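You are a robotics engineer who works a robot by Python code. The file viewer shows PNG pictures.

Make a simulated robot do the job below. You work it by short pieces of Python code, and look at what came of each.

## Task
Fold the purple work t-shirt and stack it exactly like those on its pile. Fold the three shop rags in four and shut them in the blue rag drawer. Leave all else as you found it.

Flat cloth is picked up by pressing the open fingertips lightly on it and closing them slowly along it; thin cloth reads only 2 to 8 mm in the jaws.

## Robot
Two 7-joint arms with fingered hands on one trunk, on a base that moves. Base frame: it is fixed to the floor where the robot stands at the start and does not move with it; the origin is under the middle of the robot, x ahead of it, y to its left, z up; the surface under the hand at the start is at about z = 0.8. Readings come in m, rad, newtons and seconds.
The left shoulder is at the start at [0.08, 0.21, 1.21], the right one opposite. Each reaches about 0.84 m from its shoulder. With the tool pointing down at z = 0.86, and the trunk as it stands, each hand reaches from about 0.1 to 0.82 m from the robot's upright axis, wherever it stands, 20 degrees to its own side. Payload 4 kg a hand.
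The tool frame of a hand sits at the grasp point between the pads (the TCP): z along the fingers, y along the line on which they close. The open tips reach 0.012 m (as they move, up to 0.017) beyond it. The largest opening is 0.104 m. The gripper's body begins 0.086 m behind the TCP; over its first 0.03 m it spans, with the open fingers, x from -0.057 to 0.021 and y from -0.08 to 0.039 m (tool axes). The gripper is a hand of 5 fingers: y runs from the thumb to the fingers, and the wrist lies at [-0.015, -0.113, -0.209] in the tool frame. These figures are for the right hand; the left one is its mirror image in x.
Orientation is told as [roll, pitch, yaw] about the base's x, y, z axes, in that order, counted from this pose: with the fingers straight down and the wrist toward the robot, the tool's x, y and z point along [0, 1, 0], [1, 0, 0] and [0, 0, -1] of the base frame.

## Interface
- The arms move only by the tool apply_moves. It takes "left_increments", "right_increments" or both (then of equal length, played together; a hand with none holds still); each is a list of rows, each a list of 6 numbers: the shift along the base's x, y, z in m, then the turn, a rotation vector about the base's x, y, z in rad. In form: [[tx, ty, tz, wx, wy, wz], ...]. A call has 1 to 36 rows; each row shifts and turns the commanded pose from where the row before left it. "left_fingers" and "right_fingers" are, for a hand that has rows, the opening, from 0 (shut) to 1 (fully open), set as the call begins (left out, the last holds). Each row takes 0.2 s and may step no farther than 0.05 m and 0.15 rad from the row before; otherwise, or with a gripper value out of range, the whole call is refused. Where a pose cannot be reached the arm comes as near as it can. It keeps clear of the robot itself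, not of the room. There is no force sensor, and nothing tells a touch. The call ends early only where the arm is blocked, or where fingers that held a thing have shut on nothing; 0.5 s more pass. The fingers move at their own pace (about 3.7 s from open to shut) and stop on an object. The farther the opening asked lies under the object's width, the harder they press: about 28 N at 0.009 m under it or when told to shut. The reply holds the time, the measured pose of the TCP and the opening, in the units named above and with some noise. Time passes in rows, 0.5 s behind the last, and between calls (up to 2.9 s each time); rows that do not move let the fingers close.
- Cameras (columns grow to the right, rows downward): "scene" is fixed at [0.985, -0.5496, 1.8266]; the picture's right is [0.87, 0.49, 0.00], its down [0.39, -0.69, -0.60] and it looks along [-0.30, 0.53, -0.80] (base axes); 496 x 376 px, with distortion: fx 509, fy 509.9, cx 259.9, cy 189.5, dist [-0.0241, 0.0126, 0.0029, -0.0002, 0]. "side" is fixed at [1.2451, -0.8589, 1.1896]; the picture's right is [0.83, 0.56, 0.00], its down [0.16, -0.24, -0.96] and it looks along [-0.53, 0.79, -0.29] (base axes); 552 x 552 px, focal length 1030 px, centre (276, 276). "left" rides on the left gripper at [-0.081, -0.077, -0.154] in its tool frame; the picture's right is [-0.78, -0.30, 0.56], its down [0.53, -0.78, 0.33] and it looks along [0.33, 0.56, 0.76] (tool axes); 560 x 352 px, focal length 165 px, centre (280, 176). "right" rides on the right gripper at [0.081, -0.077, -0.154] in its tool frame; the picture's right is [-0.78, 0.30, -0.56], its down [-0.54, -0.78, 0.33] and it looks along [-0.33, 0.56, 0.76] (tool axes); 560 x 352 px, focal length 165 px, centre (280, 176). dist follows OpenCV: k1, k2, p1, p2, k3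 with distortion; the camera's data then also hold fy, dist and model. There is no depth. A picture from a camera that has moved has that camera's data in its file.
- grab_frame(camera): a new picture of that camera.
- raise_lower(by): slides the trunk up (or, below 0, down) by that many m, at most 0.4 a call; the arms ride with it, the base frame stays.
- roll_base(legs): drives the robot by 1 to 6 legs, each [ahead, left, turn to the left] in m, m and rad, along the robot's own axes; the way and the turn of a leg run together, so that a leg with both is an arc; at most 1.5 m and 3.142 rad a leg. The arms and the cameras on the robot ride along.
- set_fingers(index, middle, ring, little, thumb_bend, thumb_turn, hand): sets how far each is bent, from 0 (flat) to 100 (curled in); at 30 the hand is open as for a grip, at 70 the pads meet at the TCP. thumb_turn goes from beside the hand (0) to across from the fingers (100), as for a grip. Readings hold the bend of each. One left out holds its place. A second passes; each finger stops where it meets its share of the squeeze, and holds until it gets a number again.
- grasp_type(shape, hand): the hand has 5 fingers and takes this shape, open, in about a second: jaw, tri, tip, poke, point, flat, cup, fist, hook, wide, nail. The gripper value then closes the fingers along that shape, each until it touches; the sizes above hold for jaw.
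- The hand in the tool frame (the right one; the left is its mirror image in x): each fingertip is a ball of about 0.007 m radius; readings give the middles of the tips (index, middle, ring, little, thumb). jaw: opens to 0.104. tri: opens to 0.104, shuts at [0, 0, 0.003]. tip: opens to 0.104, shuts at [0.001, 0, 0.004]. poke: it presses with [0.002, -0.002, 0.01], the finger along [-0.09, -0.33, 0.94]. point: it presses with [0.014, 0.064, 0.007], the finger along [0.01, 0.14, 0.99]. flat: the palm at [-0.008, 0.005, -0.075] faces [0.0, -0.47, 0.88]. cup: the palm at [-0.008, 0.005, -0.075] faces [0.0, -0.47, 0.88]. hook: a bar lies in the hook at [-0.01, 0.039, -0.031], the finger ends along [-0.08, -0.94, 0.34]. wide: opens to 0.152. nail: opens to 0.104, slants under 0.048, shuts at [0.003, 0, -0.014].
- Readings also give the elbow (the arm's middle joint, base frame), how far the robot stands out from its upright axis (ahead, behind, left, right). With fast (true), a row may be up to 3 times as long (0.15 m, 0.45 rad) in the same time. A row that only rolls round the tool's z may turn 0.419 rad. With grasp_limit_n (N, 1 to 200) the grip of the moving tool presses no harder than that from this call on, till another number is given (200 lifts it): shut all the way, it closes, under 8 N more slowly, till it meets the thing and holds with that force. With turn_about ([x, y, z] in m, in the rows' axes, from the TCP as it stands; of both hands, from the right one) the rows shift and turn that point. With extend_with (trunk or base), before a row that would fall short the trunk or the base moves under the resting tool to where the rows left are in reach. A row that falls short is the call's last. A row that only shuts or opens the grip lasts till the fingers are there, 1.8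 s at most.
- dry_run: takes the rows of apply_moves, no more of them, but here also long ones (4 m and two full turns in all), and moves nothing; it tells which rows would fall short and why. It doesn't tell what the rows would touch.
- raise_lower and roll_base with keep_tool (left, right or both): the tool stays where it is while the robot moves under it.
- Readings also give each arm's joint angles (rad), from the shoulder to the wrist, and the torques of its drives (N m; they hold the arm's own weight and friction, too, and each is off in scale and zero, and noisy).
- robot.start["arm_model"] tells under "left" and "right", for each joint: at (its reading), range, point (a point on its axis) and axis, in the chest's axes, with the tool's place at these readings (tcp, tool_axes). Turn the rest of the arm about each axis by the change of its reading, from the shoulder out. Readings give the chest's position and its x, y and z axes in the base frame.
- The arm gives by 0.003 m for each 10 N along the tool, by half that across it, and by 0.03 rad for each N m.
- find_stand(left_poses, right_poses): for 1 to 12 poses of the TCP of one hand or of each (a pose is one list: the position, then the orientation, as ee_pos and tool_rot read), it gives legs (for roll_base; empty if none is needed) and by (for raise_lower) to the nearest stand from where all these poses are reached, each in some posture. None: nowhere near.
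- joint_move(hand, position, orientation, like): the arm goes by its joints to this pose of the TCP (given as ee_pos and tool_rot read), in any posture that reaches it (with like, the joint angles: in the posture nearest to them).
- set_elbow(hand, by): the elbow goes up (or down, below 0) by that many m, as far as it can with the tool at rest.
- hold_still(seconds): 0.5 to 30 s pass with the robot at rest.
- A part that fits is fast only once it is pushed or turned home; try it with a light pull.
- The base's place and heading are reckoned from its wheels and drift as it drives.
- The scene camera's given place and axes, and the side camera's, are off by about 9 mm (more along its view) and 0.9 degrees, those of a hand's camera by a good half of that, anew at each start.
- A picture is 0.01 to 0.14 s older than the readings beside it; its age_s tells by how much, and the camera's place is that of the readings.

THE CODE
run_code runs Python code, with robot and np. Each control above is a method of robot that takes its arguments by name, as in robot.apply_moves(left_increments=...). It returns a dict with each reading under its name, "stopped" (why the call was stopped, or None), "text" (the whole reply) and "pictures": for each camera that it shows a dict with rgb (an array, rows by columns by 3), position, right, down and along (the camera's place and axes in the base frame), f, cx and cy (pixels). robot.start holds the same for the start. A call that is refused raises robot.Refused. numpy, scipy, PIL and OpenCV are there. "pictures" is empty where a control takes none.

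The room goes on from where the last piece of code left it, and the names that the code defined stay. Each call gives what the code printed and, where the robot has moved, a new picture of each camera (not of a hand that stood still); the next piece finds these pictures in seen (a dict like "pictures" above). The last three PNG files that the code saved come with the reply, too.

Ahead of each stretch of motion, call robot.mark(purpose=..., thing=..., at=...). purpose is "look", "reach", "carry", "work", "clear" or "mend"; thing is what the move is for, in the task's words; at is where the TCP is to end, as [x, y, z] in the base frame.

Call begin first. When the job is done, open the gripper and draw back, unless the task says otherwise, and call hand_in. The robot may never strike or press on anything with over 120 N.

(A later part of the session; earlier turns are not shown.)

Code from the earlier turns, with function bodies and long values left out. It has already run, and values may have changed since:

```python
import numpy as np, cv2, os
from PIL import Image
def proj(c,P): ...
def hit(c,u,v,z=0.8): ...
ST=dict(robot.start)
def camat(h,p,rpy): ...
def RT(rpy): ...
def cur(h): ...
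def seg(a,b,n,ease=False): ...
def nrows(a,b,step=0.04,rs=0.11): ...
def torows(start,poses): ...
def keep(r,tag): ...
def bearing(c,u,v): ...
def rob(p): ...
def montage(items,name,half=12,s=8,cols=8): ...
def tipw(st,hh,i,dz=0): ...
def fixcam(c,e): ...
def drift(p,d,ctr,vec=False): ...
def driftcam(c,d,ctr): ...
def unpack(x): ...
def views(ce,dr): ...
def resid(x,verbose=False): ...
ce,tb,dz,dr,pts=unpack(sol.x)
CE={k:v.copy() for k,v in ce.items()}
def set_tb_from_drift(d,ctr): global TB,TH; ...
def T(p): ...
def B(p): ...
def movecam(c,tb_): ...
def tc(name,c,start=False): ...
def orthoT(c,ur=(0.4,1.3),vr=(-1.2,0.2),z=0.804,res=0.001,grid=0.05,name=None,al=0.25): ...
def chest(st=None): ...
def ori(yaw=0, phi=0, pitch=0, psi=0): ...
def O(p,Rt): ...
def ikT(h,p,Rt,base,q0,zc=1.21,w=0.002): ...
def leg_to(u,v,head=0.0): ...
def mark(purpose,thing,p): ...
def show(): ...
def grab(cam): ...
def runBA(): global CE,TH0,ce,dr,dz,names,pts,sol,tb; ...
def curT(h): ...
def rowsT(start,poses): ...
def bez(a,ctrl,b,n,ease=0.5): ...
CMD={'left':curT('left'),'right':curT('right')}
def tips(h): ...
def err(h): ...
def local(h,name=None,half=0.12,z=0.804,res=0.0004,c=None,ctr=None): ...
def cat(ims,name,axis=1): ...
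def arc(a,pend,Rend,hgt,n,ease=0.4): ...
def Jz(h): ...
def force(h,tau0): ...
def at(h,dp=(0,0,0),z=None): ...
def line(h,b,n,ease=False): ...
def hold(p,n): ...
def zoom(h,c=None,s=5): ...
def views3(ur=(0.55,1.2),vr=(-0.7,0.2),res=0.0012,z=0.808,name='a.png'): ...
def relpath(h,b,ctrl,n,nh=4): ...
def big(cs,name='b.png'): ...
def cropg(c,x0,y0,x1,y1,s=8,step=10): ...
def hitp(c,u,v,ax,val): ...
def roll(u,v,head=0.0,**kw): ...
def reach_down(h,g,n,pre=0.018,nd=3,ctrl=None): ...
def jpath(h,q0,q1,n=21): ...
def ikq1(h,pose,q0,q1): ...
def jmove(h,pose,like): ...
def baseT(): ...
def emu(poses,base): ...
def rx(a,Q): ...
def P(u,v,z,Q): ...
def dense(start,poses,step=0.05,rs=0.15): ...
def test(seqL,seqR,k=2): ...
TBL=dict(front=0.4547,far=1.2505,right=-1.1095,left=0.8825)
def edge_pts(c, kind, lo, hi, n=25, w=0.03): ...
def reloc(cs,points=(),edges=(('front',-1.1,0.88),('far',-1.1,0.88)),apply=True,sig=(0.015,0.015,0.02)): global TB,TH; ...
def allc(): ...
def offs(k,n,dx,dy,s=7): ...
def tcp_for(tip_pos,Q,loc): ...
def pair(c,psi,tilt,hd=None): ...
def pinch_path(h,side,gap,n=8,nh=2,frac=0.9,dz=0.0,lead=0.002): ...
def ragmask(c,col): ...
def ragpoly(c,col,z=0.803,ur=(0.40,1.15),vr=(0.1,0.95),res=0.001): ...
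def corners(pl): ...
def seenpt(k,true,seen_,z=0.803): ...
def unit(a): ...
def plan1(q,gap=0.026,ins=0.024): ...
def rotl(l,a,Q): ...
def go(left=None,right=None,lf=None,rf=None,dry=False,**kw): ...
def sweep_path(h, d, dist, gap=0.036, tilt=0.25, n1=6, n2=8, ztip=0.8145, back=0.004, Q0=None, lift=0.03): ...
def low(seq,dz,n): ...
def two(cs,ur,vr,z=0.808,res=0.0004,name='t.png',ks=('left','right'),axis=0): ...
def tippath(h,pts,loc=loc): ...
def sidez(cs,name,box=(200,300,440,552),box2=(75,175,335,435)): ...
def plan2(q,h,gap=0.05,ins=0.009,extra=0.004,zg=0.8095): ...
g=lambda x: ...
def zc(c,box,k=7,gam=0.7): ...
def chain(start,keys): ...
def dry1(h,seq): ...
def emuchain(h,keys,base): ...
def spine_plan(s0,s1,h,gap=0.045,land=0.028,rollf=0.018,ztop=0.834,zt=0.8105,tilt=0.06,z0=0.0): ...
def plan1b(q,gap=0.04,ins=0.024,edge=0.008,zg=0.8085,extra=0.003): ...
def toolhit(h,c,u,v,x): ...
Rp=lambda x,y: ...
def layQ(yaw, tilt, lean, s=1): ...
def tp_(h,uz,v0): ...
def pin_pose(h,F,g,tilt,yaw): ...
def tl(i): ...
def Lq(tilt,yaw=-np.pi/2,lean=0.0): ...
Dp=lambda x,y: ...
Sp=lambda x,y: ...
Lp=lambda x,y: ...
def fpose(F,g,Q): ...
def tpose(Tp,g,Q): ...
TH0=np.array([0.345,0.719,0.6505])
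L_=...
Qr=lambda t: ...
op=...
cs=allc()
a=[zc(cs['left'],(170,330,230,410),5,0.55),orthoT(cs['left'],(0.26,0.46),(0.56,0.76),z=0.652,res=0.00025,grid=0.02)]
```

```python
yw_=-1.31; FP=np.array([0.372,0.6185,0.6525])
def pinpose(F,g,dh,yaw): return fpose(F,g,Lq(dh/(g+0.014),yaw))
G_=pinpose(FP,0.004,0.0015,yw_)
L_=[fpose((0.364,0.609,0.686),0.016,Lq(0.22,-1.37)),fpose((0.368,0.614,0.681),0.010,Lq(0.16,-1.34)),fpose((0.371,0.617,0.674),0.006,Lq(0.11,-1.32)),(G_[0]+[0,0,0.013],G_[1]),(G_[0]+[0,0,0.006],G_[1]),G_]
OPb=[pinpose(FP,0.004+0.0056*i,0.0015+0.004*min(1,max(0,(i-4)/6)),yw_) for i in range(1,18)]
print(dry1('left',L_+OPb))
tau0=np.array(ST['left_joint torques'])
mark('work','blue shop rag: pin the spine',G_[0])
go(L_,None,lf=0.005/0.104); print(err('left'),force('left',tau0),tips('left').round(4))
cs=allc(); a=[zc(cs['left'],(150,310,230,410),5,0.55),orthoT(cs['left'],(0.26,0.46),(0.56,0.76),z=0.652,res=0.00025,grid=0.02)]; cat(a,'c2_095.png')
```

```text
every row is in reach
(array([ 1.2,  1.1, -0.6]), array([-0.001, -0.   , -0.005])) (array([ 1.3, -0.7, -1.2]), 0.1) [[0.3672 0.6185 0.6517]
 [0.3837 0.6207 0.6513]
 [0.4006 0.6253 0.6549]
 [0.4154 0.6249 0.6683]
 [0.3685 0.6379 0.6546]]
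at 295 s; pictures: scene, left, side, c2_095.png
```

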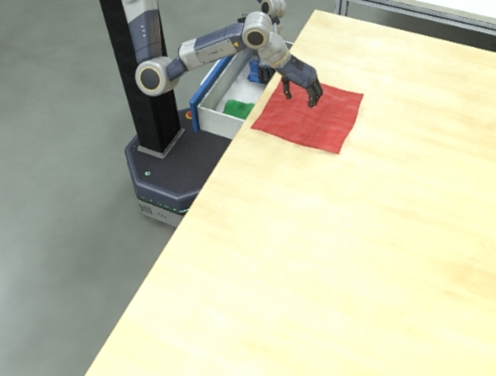

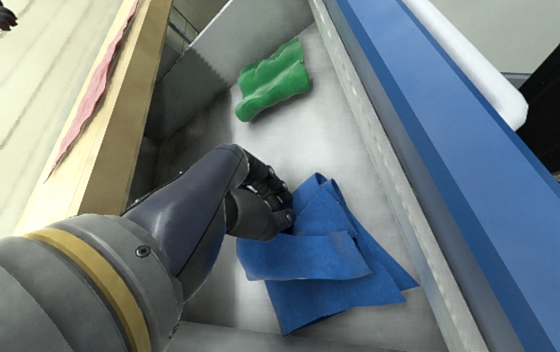

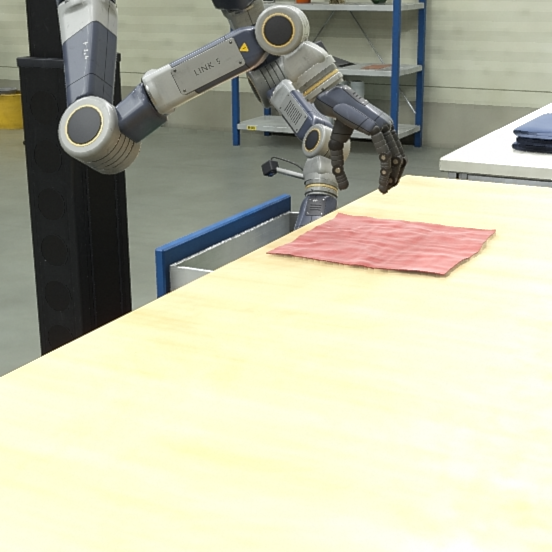

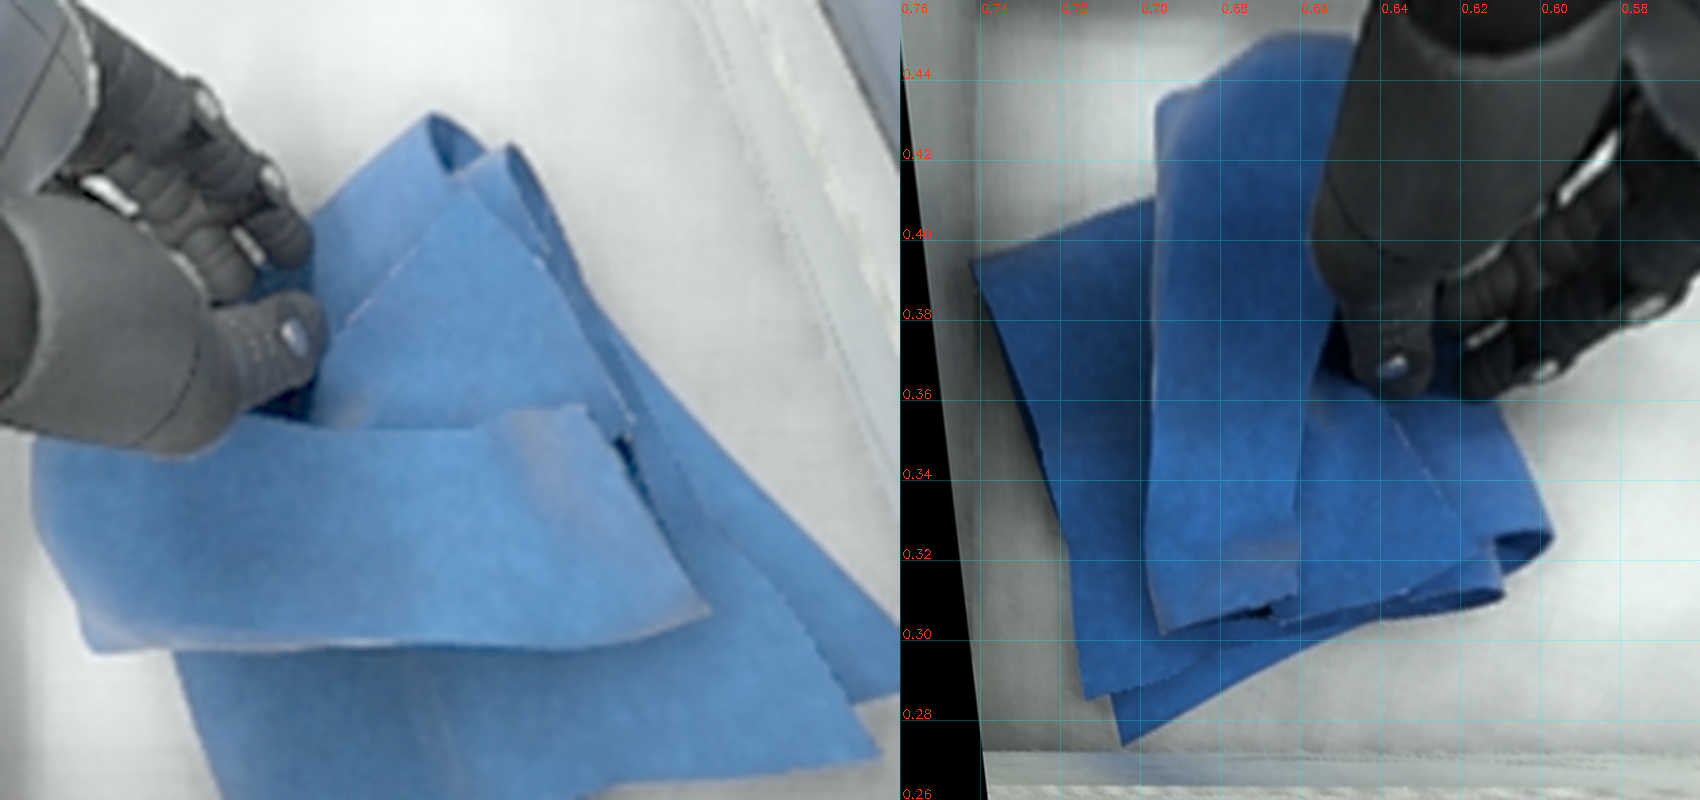

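```python
FP2=FP+[0,0,-0.0018]
OPb=[pinpose(FP2,0.005+0.0056*i,0.0012+0.0035*min(1,max(0,(i-5)/6)),yw_) for i in range(1,18)]
go([pinpose(FP2,0.005,0.0012,yw_)],None)
mark('work','blue shop rag: turn the end over',OPb[-1][0])
go(OPb[:9],None,lf=(0.005+0.0056*9)/0.104); show(); print(err('left'),force('left',tau0),tips('left').round(4))
cs=allc(); a=[zc(cs['left'],(150,310,230,410),5,0.55),orthoT(cs['left'],(0.26,0.46),(0.56,0.76),z=0.652,res=0.00025,grid=0.02)]; cat(a,'c2_096.png')
```

```text
t 297.3 stopped None base [0.055 0.532] -0.014 chest z 1.2088
left [0.3647 0.653  0.6558] rot [ 0.004  0.047 -1.31 ] gap 0.0558 elb [0.14 0.94 0.98] 
   q [1.497, 0.668, -2.285, 1.552, 1.082, -0.705, -0.976] tau [-0.06, 2.38, 3.61, 5.8, 0.71, 0.55, -0.07]
right [0.6015 0.3307 0.8995] rot [0.002 0.003 0.247] gap 0.0439 elb [0.25 0.2  0.96] 
   q [0.712, 0.651, -0.892, 1.648, 0.511, -1.384, 0.066] tau [0.04, 6.6, 3.3, 4.35, -0.04, 0.93, 0.09]
(array([ 1.6,  1.2, -0.7]), array([-0.003, -0.005,  0.   ])) (array([ 0.9, -1.9, -1.2]), 1.3) [[0.3686 0.6189 0.6501]
 [0.3843 0.6227 0.6498]
 [0.401  0.6262 0.6544]
 [0.4167 0.6268 0.6661]
 [0.3555 0.6879 0.6545]]
at 298 s; pictures: scene, left, side, c2_096.png
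```

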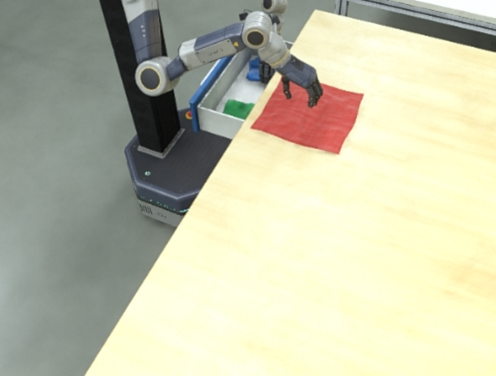

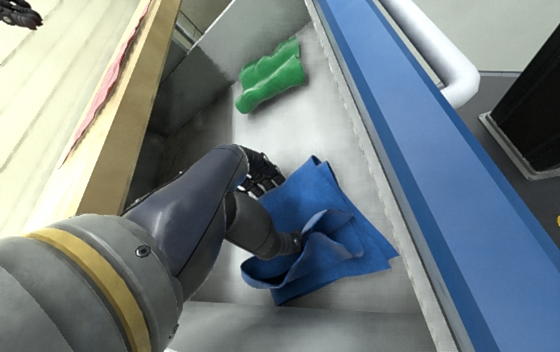

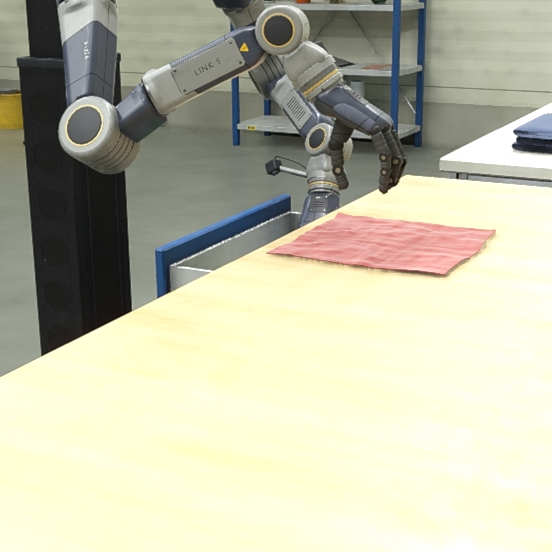

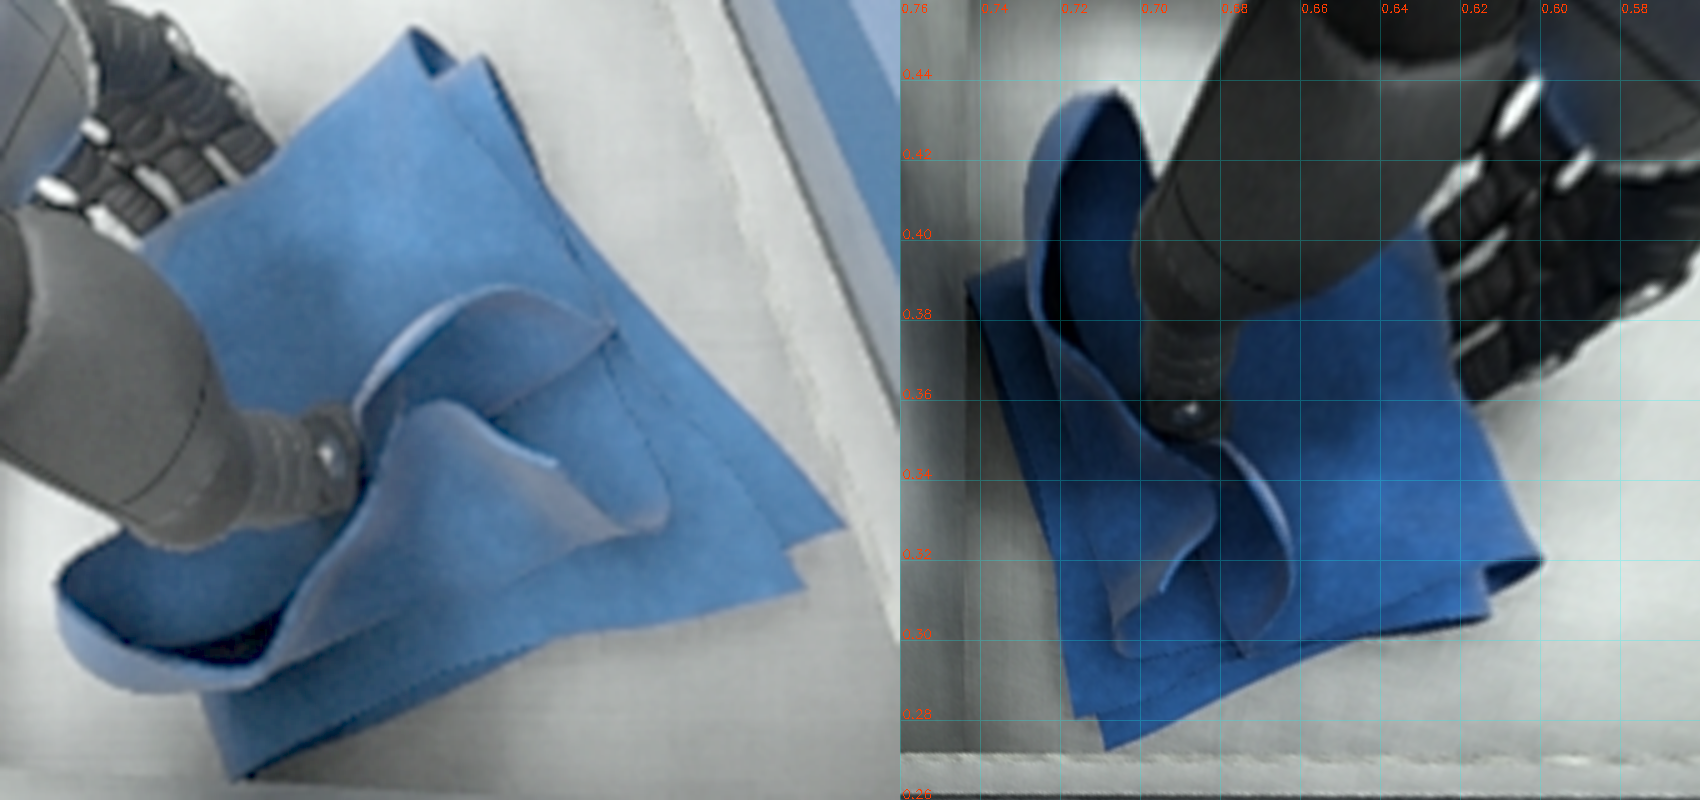

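```python
cs=allc()
print(list(cs.keys()))
show()
import inspect
print(len(OPb))
for p in OPb: print(p if not isinstance(p,(tuple,list)) else np.round(p[0],4))
big(cs,'c3_001.png')
```

```text
['left', 'right', 'scene', 'side']
t 297.3 stopped None base [0.055 0.532] -0.014 chest z 1.2088
left [0.3647 0.653  0.6558] rot [ 0.004  0.047 -1.31 ] gap 0.0558 elb [0.14 0.94 0.98] 
   q [1.497, 0.668, -2.285, 1.552, 1.082, -0.705, -0.976] tau [-0.06, 2.38, 3.61, 5.8, 0.71, 0.55, -0.07]
right [0.6015 0.3307 0.8995] rot [0.002 0.003 0.247] gap 0.0439 elb [0.25 0.2  0.96] 
   q [0.712, 0.651, -0.892, 1.648, 0.511, -1.384, 0.066] tau [0.04, 6.6, 3.3, 4.35, -0.04, 0.93, 0.09]
17
[0.3689 0.6302 0.6553]
[0.3682 0.6329 0.6553]
[0.3674 0.6357 0.6553]
[0.3667 0.6384 0.6553]
[0.366  0.6411 0.6553]
[0.3653 0.6438 0.6556]
[0.3645 0.6464 0.6559]
[0.3638 0.6491 0.6562]
[0.3631 0.6518 0.6565]
[0.3624 0.6545 0.6568]
[0.3617 0.6571 0.657 ]
[0.361  0.6599 0.657 ]
[0.3602 0.6626 0.657 ]
[0.3595 0.6653 0.657 ]
[0.3588 0.668  0.657 ]
[0.3581 0.6707 0.657 ]
[0.3573 0.6735 0.657 ]
at 298 s; pictures: c3_001.png
```

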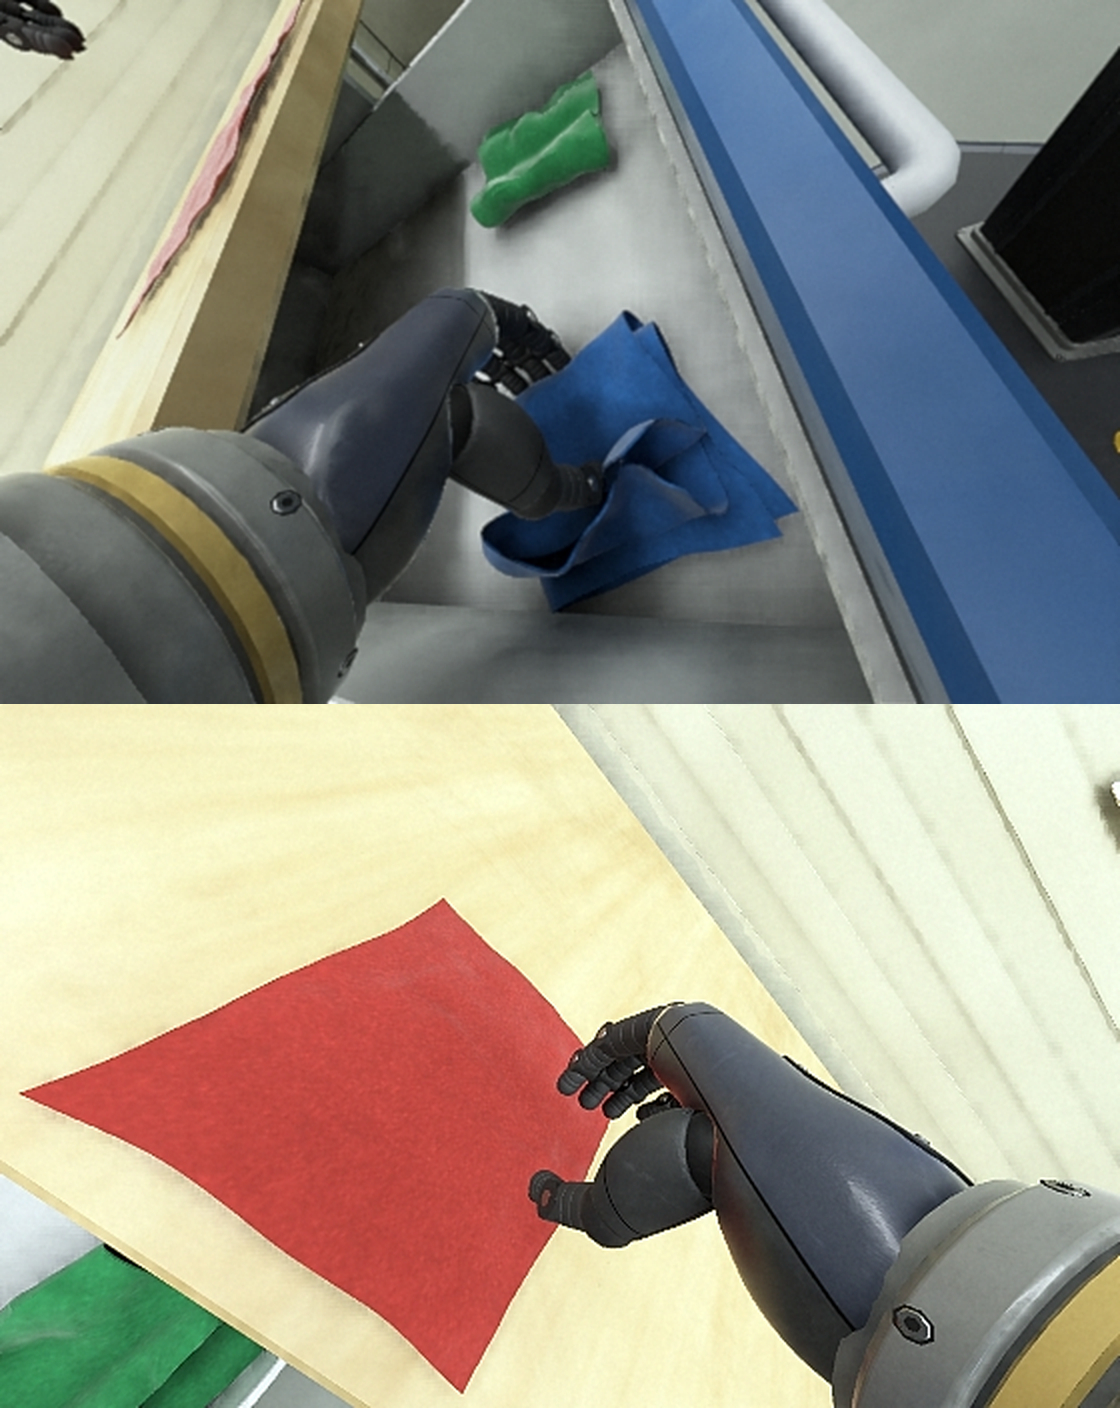

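```python
print(tips('left'))
print(CMD['left'][0])
im=zc(cs['left'],(130,330,220,420),5,0.7)
cat([im],'c3_002.png',1)
```

```text
[[0.36857246 0.6188789  0.65007737]
 [0.38432437 0.62268716 0.64982364]
 [0.40096625 0.62618952 0.65435368]
 [0.41669017 0.6268171  0.66606583]
 [0.35549772 0.68791385 0.65449511]]
[0.36311669 0.6517865  0.65646072]
at 298 s; pictures: c3_002.png
```

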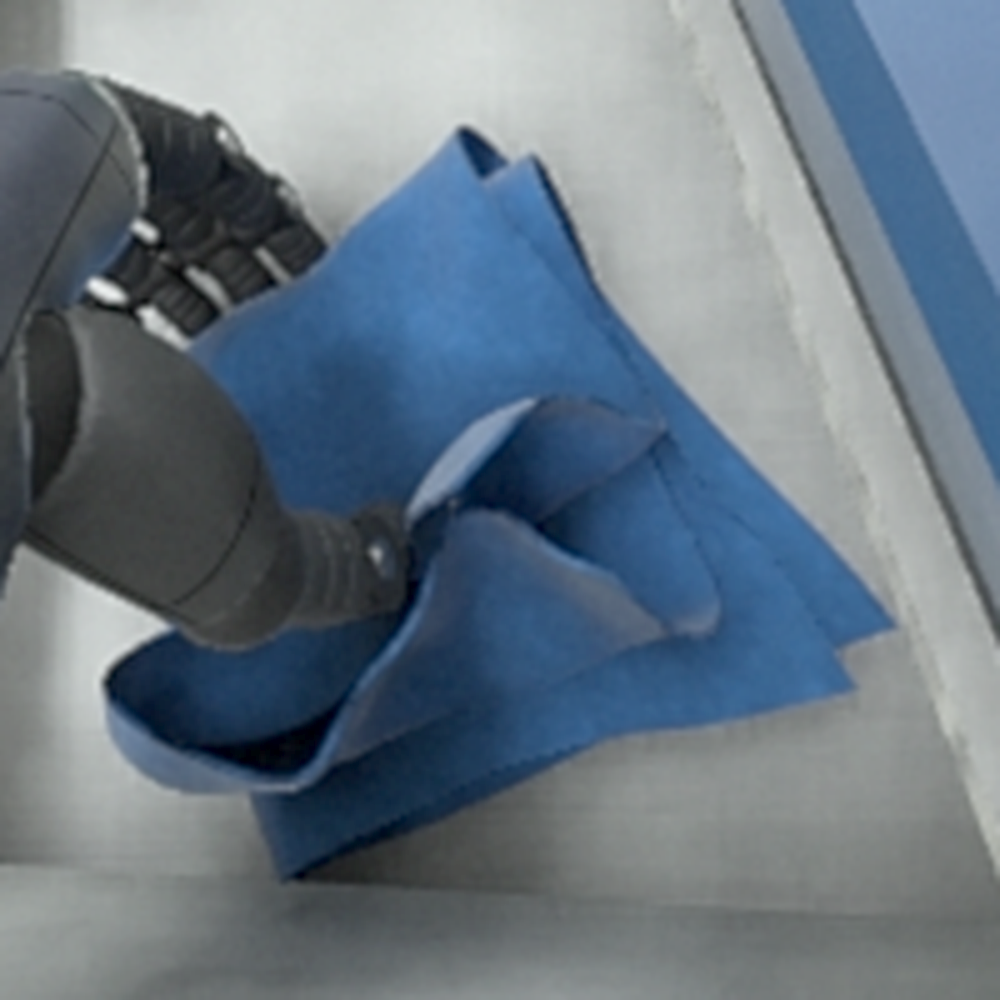

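```python
mark('work','blue shop rag',OPb[-1][0])
r=go(OPb[9:],None,lf=0.98)
show(); print(tips('left').round(4))
cs=allc()
cat([zc(cs['left'],(130,350,200,440),4,0.7)],'c3_003.png',1)
```

```text
t 299.5 stopped None base [0.055 0.532] -0.014 chest z 1.2092
left [0.3588 0.6749 0.6559] rot [ 0.002  0.038 -1.31 ] gap 0.1028 elb [0.13 0.95 0.99] 
   q [1.557, 0.716, -2.311, 1.553, 1.175, -0.695, -1.079] tau [0.17, 2.48, 3.21, 5.62, 0.78, 0.55, -0.08]
right [0.6015 0.3307 0.8994] rot [0.002 0.003 0.247] gap 0.0439 elb [0.25 0.2  0.96] 
   q [0.712, 0.651, -0.892, 1.646, 0.51, -1.382, 0.065] tau [-0.06, 6.56, 3.33, 4.34, -0.03, 0.9, 0.09]
[[0.3666 0.6211 0.6494]
 [0.3845 0.6218 0.65  ]
 [0.401  0.6257 0.652 ]
 [0.4152 0.6304 0.6723]
 [0.3433 0.7319 0.6555]]
at 300 s; pictures: scene, left, side, c3_003.png
```

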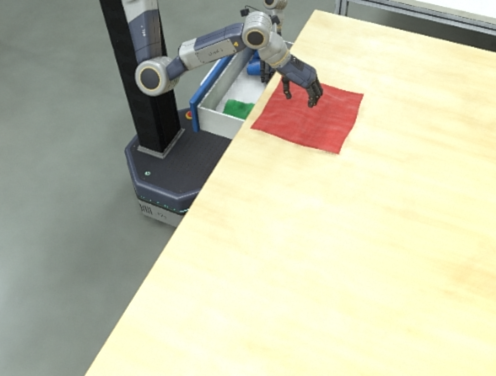

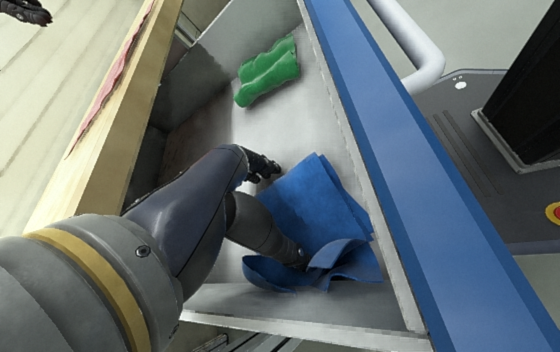

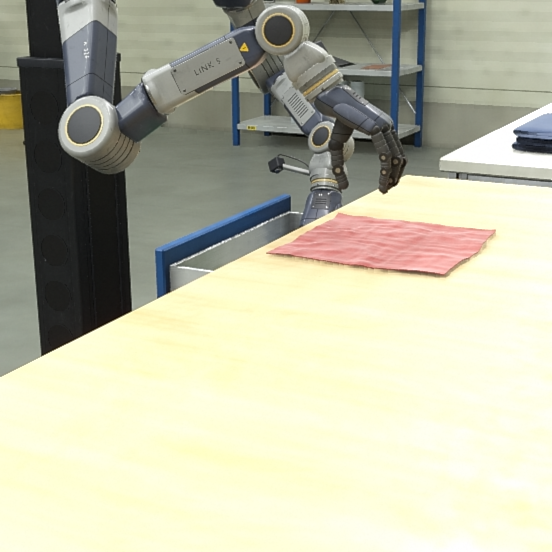

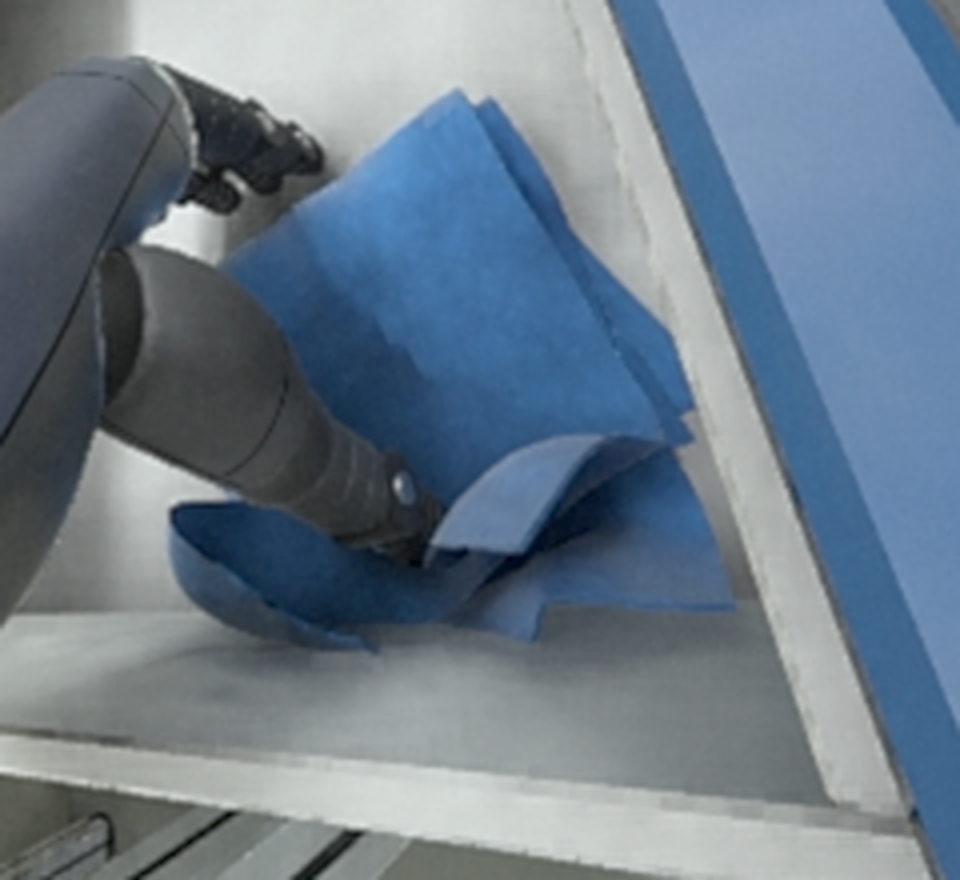

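```python
cB=cs['left']
im=orthoT(cB,(0.24,0.47),(0.56,0.80),z=0.648,res=0.0003,grid=0.02)
im=(255*(im/255.)**0.7).astype(np.uint8)
for t in tips('left'): cv2.circle(im,(int((0.80-t[1])/0.0003),int((0.47-t[0])/0.0003)),int(0.007/0.0003),(255,255,0),1)
Image.fromarray(im).save('c3_004.png')
print(cB['position'])
def zp(x,y,box=(130,350,200,440),k=4): return (box[2]+x/k, box[0]+y/k)
for n,(x,y) in dict(spine_near_top=(460,90),spine_near2=(495,98),spine_far=(222,268),botA=(693,412),botB=(693,440),innerNear=(735,607),outerNear=(525,553),outerbend=(665,440),farfold=(172,510),wall1=(378,652),wall2=(535,640)).items():
    u_,v_=zp(x,y)
    print(n,[hit(cB,u_,v_,z)[:2].round(3).tolist() for z in (0.643,0.655,0.67,0.685)])
```

```text
[0.26526012 0.7190076  0.81498875]
spine_near_top [[0.313, 0.613], [0.309, 0.62], [0.305, 0.63], [0.301, 0.639]]
spine_near2 [[0.303, 0.62], [0.3, 0.627], [0.297, 0.636], [0.294, 0.644]]
spine_far [[0.41, 0.643], [0.4, 0.649], [0.387, 0.655], [0.374, 0.662]]
botA [[0.279, 0.712], [0.278, 0.713], [0.277, 0.713], [0.276, 0.714]]
botB [[0.281, 0.718], [0.28, 0.718], [0.279, 0.718], [0.277, 0.718]]
innerNear [[0.283, 0.748], [0.282, 0.746], [0.281, 0.744], [0.279, 0.741]]
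outerNear [[0.323, 0.737], [0.319, 0.736], [0.314, 0.734], [0.309, 0.732]]
outerbend [[0.287, 0.717], [0.285, 0.717], [0.283, 0.717], [0.281, 0.717]]
farfold [[0.436, 0.718], [0.424, 0.718], [0.409, 0.718], [0.394, 0.718]]
wall1 [[0.366, 0.756], [0.359, 0.754], [0.35, 0.75], [0.341, 0.747]]
wall2 [[0.325, 0.754], [0.321, 0.751], [0.316, 0.748], [0.311, 0.745]]
at 300 s; pictures: c3_004.png
```

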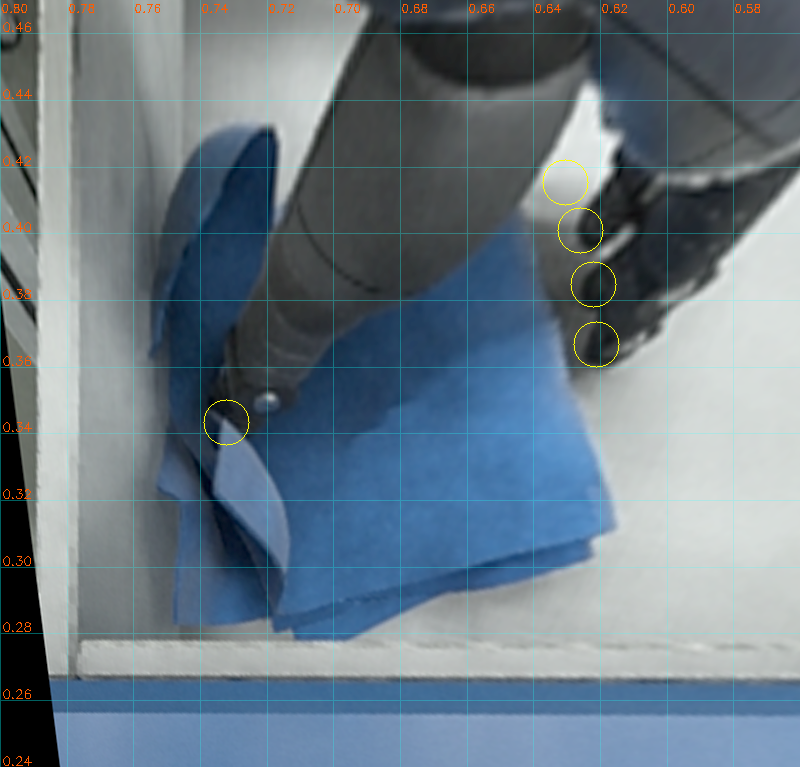

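```python
sc=cs['scene']
box=(35,95,228,288); k=14
im=zc(sc,box,k,0.7).copy()
for z,col in((0.642,(255,0,0)),(0.655,(255,255,0)),(0.668,(0,255,0))):
    for (u,v) in((0.311,0.616),(0.36,0.629),(0.407,0.642)):
        # along the left camera's ray
        p0=np.array([u,v,0.648]); d=p0-cB['position']; p=cB['position']+d*(z-cB['position'][2])/d[2]
        x,y=proj(sc,p); cv2.circle(im,(int((x-box[2])*k),int((y-box[0])*k)),4,col,-1)
for t in tips('left'):
    x,y=proj(sc,t); cv2.circle(im,(int((x-box[2])*k),int((y-box[0])*k)),5,(255,0,255),1)
Image.fromarray(im).save('c3_005.png')
print(sc['position'])
```

```text
Traceback (most recent call last):
  File "code159", line 8, in <module>
    x,y=proj(sc,p); cv2.circle(im,(int((x-box[2])*k),int((y-box[0])*k)),4,col,-1)
    ^^^
ValueError: too many values to unpack (expected 2)
at 300 s; pictures: none, as the robot has not moved
```

```python
print(type(proj), np.shape(proj(sc,np.array([0.3,0.6,0.65]))), np.shape(p), np.shape(cB['position']), np.shape(sc['position']))
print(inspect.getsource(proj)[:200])
print(sc.keys())
```

```text
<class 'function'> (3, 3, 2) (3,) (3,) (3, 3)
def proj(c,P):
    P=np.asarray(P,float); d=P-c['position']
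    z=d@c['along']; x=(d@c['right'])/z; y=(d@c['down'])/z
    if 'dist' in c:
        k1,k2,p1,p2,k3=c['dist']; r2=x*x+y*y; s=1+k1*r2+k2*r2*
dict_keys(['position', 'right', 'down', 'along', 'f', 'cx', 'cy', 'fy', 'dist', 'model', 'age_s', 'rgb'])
at 300 s; pictures: none, as the robot has not moved
```

```python
import linecache,re
print(TH0)
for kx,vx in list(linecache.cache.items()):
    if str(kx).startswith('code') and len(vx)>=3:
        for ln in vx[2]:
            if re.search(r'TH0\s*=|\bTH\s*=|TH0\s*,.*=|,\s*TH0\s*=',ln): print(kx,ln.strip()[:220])
```

```text
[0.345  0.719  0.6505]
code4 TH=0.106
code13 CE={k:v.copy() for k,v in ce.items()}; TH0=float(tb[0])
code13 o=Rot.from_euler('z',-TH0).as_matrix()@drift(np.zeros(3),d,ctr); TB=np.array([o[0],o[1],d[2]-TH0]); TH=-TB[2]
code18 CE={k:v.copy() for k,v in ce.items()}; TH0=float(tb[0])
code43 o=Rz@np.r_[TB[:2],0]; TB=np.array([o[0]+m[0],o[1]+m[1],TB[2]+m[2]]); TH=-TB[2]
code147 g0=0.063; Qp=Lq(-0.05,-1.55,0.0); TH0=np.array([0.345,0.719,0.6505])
at 300 s; pictures: none, as the robot has not moved
```

```python
print('tb',tb, 'TBL',TBL)
# look for old scene cameras
cands=[]
for n,vx in list(globals().items()):
    if isinstance(vx,dict) and 'scene' in vx and isinstance(vx['scene'],dict) and 'position' in vx['scene'] and np.shape(vx['scene']['position'])==(3,):
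        cands.append((n,np.round(vx['scene']['position'],4)))
print(cands)
c0=fixcam(robot.start['pictures']['scene'],CE['scene']); print(c0['position'])
```

```text
tb [ 0.1040649   0.45469192  1.25053367 -1.10949299  0.88248992  0.80018754
  0.00399522] TBL {'front': 0.4547, 'far': 1.2505, 'right': -1.1095, 'left': 0.8825}
[('seen', array([ 0.985 , -0.5496,  1.8266])), ('P0', array([ 0.985 , -0.5496,  1.8266])), ('SHIRT_DONE', array([ 0.9198, -0.658 ,  1.8339]))]
[ 0.98313078 -0.55887299  1.83386228]
at 300 s; pictures: none, as the robot has not moved
```

```python
TH0=float(tb[0])
cs=allc(); sc=cs['scene']; print(sc['position'])
box=(35,95,228,288); k=14
im=zc(sc,box,k,0.7).copy()
for z,col in((0.642,(255,0,0)),(0.655,(255,255,0)),(0.668,(0,255,0))):
    for (u,v) in((0.311,0.616),(0.36,0.629),(0.407,0.642)):
        p0=np.array([u,v,0.648]); d=p0-cB['position']; p=cB['position']+d*(z-cB['position'][2])/d[2]
        x,y=proj(sc,p); cv2.circle(im,(int((x-box[2])*k),int((y-box[0])*k)),4,col,-1)
for t in tips('left'):
    x,y=proj(sc,t); cv2.circle(im,(int((x-box[2])*k),int((y-box[0])*k)),5,(255,0,255),1)
Image.fromarray(im).save('c3_005.png')
```

```text
[ 0.91975802 -0.6579744   1.83386228]
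at 300 s; pictures: c3_005.png
```

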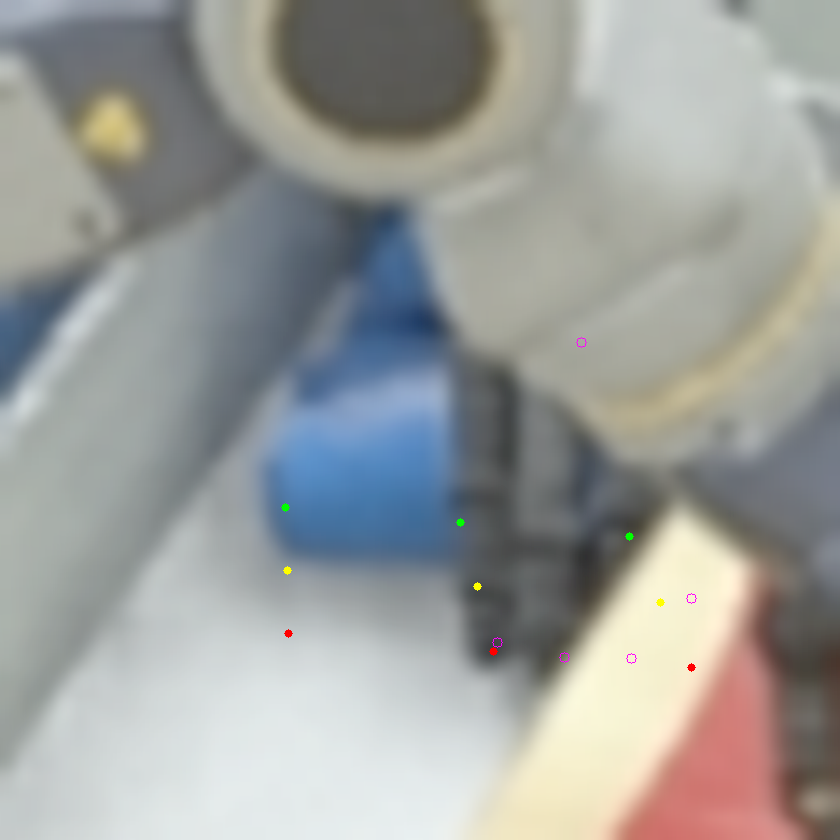

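```python
g=0.1028; Qr=Lq(0.0,-1.31)
T1=np.array([0.343,0.700,0.6545]); T2=np.array([0.348,0.680,0.6545])
seq=chain(CMD['left'],[(tpose(T1,g,Qr),4),(tpose(T2,g,Qr),3)])
print(np.round(seq[-1][0],4)); print(dry1('left',seq))
mark('work','blue shop rag',seq[-1][0])
r=go(seq,None)
print(tips('left').round(4))
cs=allc(); cB=cs['left']
def drview(cs,name,z=0.648,vr=(0.54,0.78)):
    im=orthoT(cs['left'],(0.25,0.46),vr,z=z,res=0.0003,grid=0.02); im=(255*(im/255.)**0.7).astype(np.uint8)
    for t in tips('left'): cv2.circle(im,(int((vr[1]-t[1])/0.0003),int((0.46-t[0])/0.0003)),int(0.007/0.0003),(255,255,0),1)
    cat([im,zc(cs['scene'],(35,95,228,288),11,0.7)],name,1)
drview(cs,'c3_006.png')
cat([zc(cs['left'],(130,352,200,440),4,0.7)],'c3_007.png',1)
```

```text
[0.3631 0.6236 0.6575]
every row is in reach
[[0.3722 0.5706 0.6519]
 [0.3901 0.5714 0.6526]
 [0.4065 0.5754 0.6546]
 [0.4206 0.5808 0.6749]
 [0.3486 0.6815 0.6539]]
at 302 s; pictures: scene, left, side, c3_006.png, c3_007.png
```

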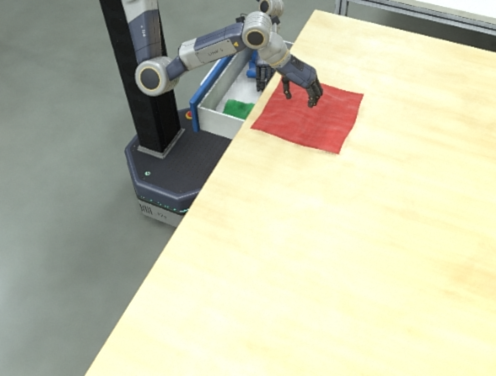

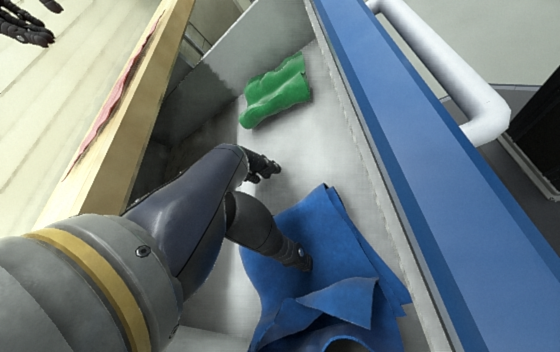

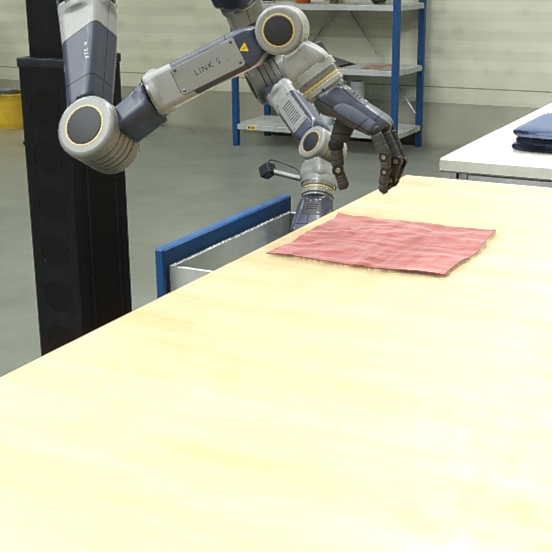

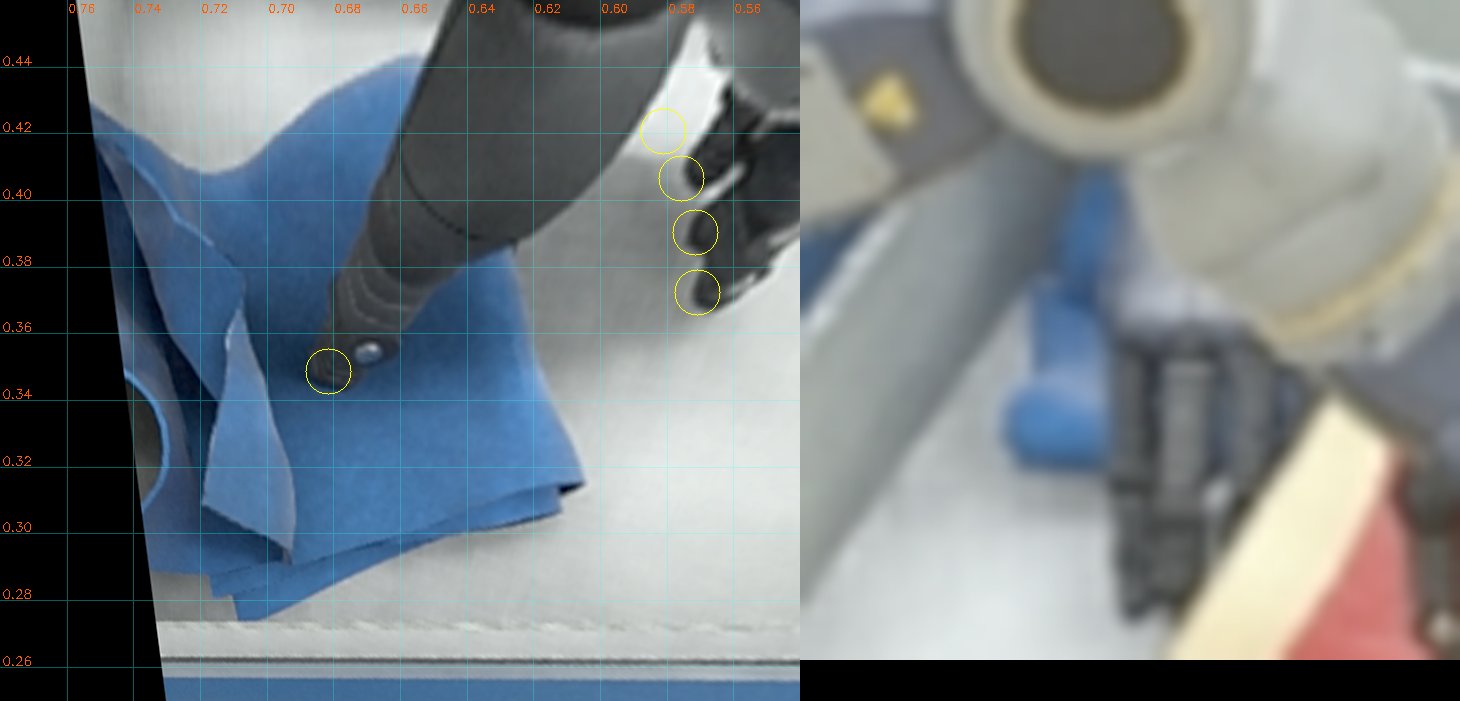

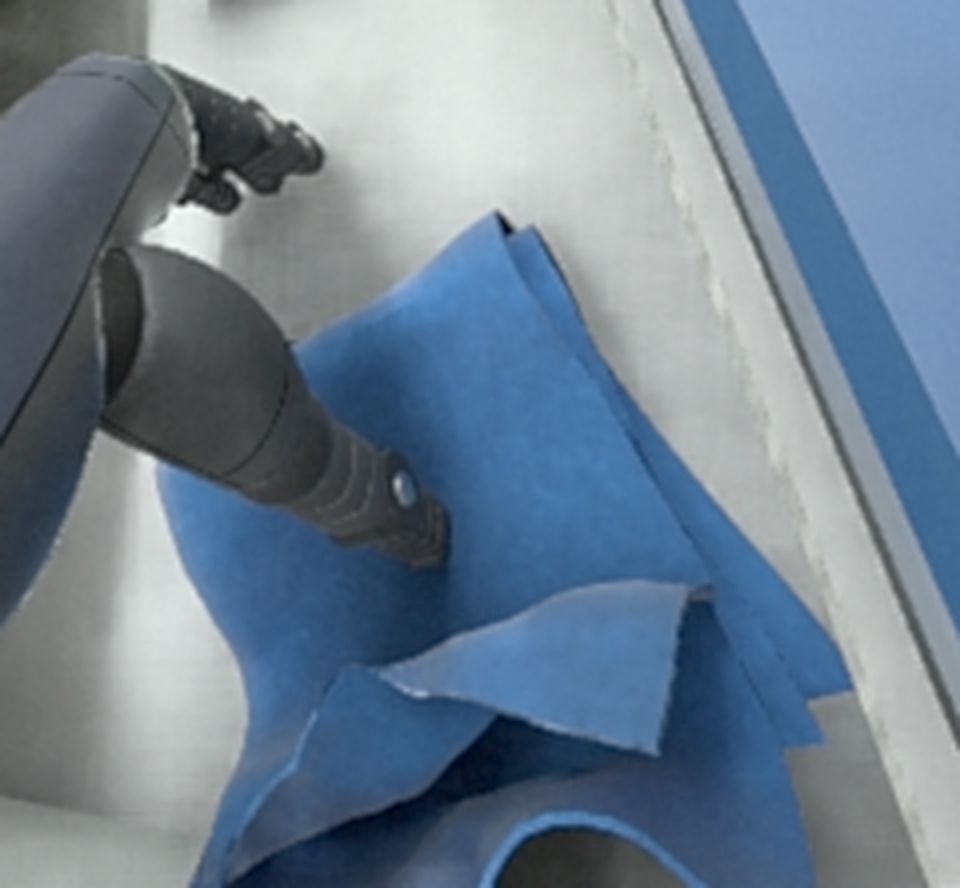

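```python
T3=np.array([0.356,0.650,0.6545])
seq=line('left',tpose(T3,g,Qr),5)
print(np.round(seq[-1][0],4)); print(dry1('left',seq))
mark('work','blue shop rag',seq[-1][0])
r=go(seq,None)
print(tips('left').round(4))
cs=allc(); cB=cs['left']
drview(cs,'c3_008.png')
cat([zc(cs['left'],(130,352,200,440),4,0.7)],'c3_009.png',1)
```

```text
[0.3711 0.5936 0.6575]
every row is in reach
[[0.3802 0.5407 0.6518]
 [0.3981 0.5415 0.6525]
 [0.4145 0.5455 0.6545]
 [0.4285 0.5509 0.6748]
 [0.3566 0.6516 0.6538]]
at 303 s; pictures: scene, left, side, c3_008.png, c3_009.png
```

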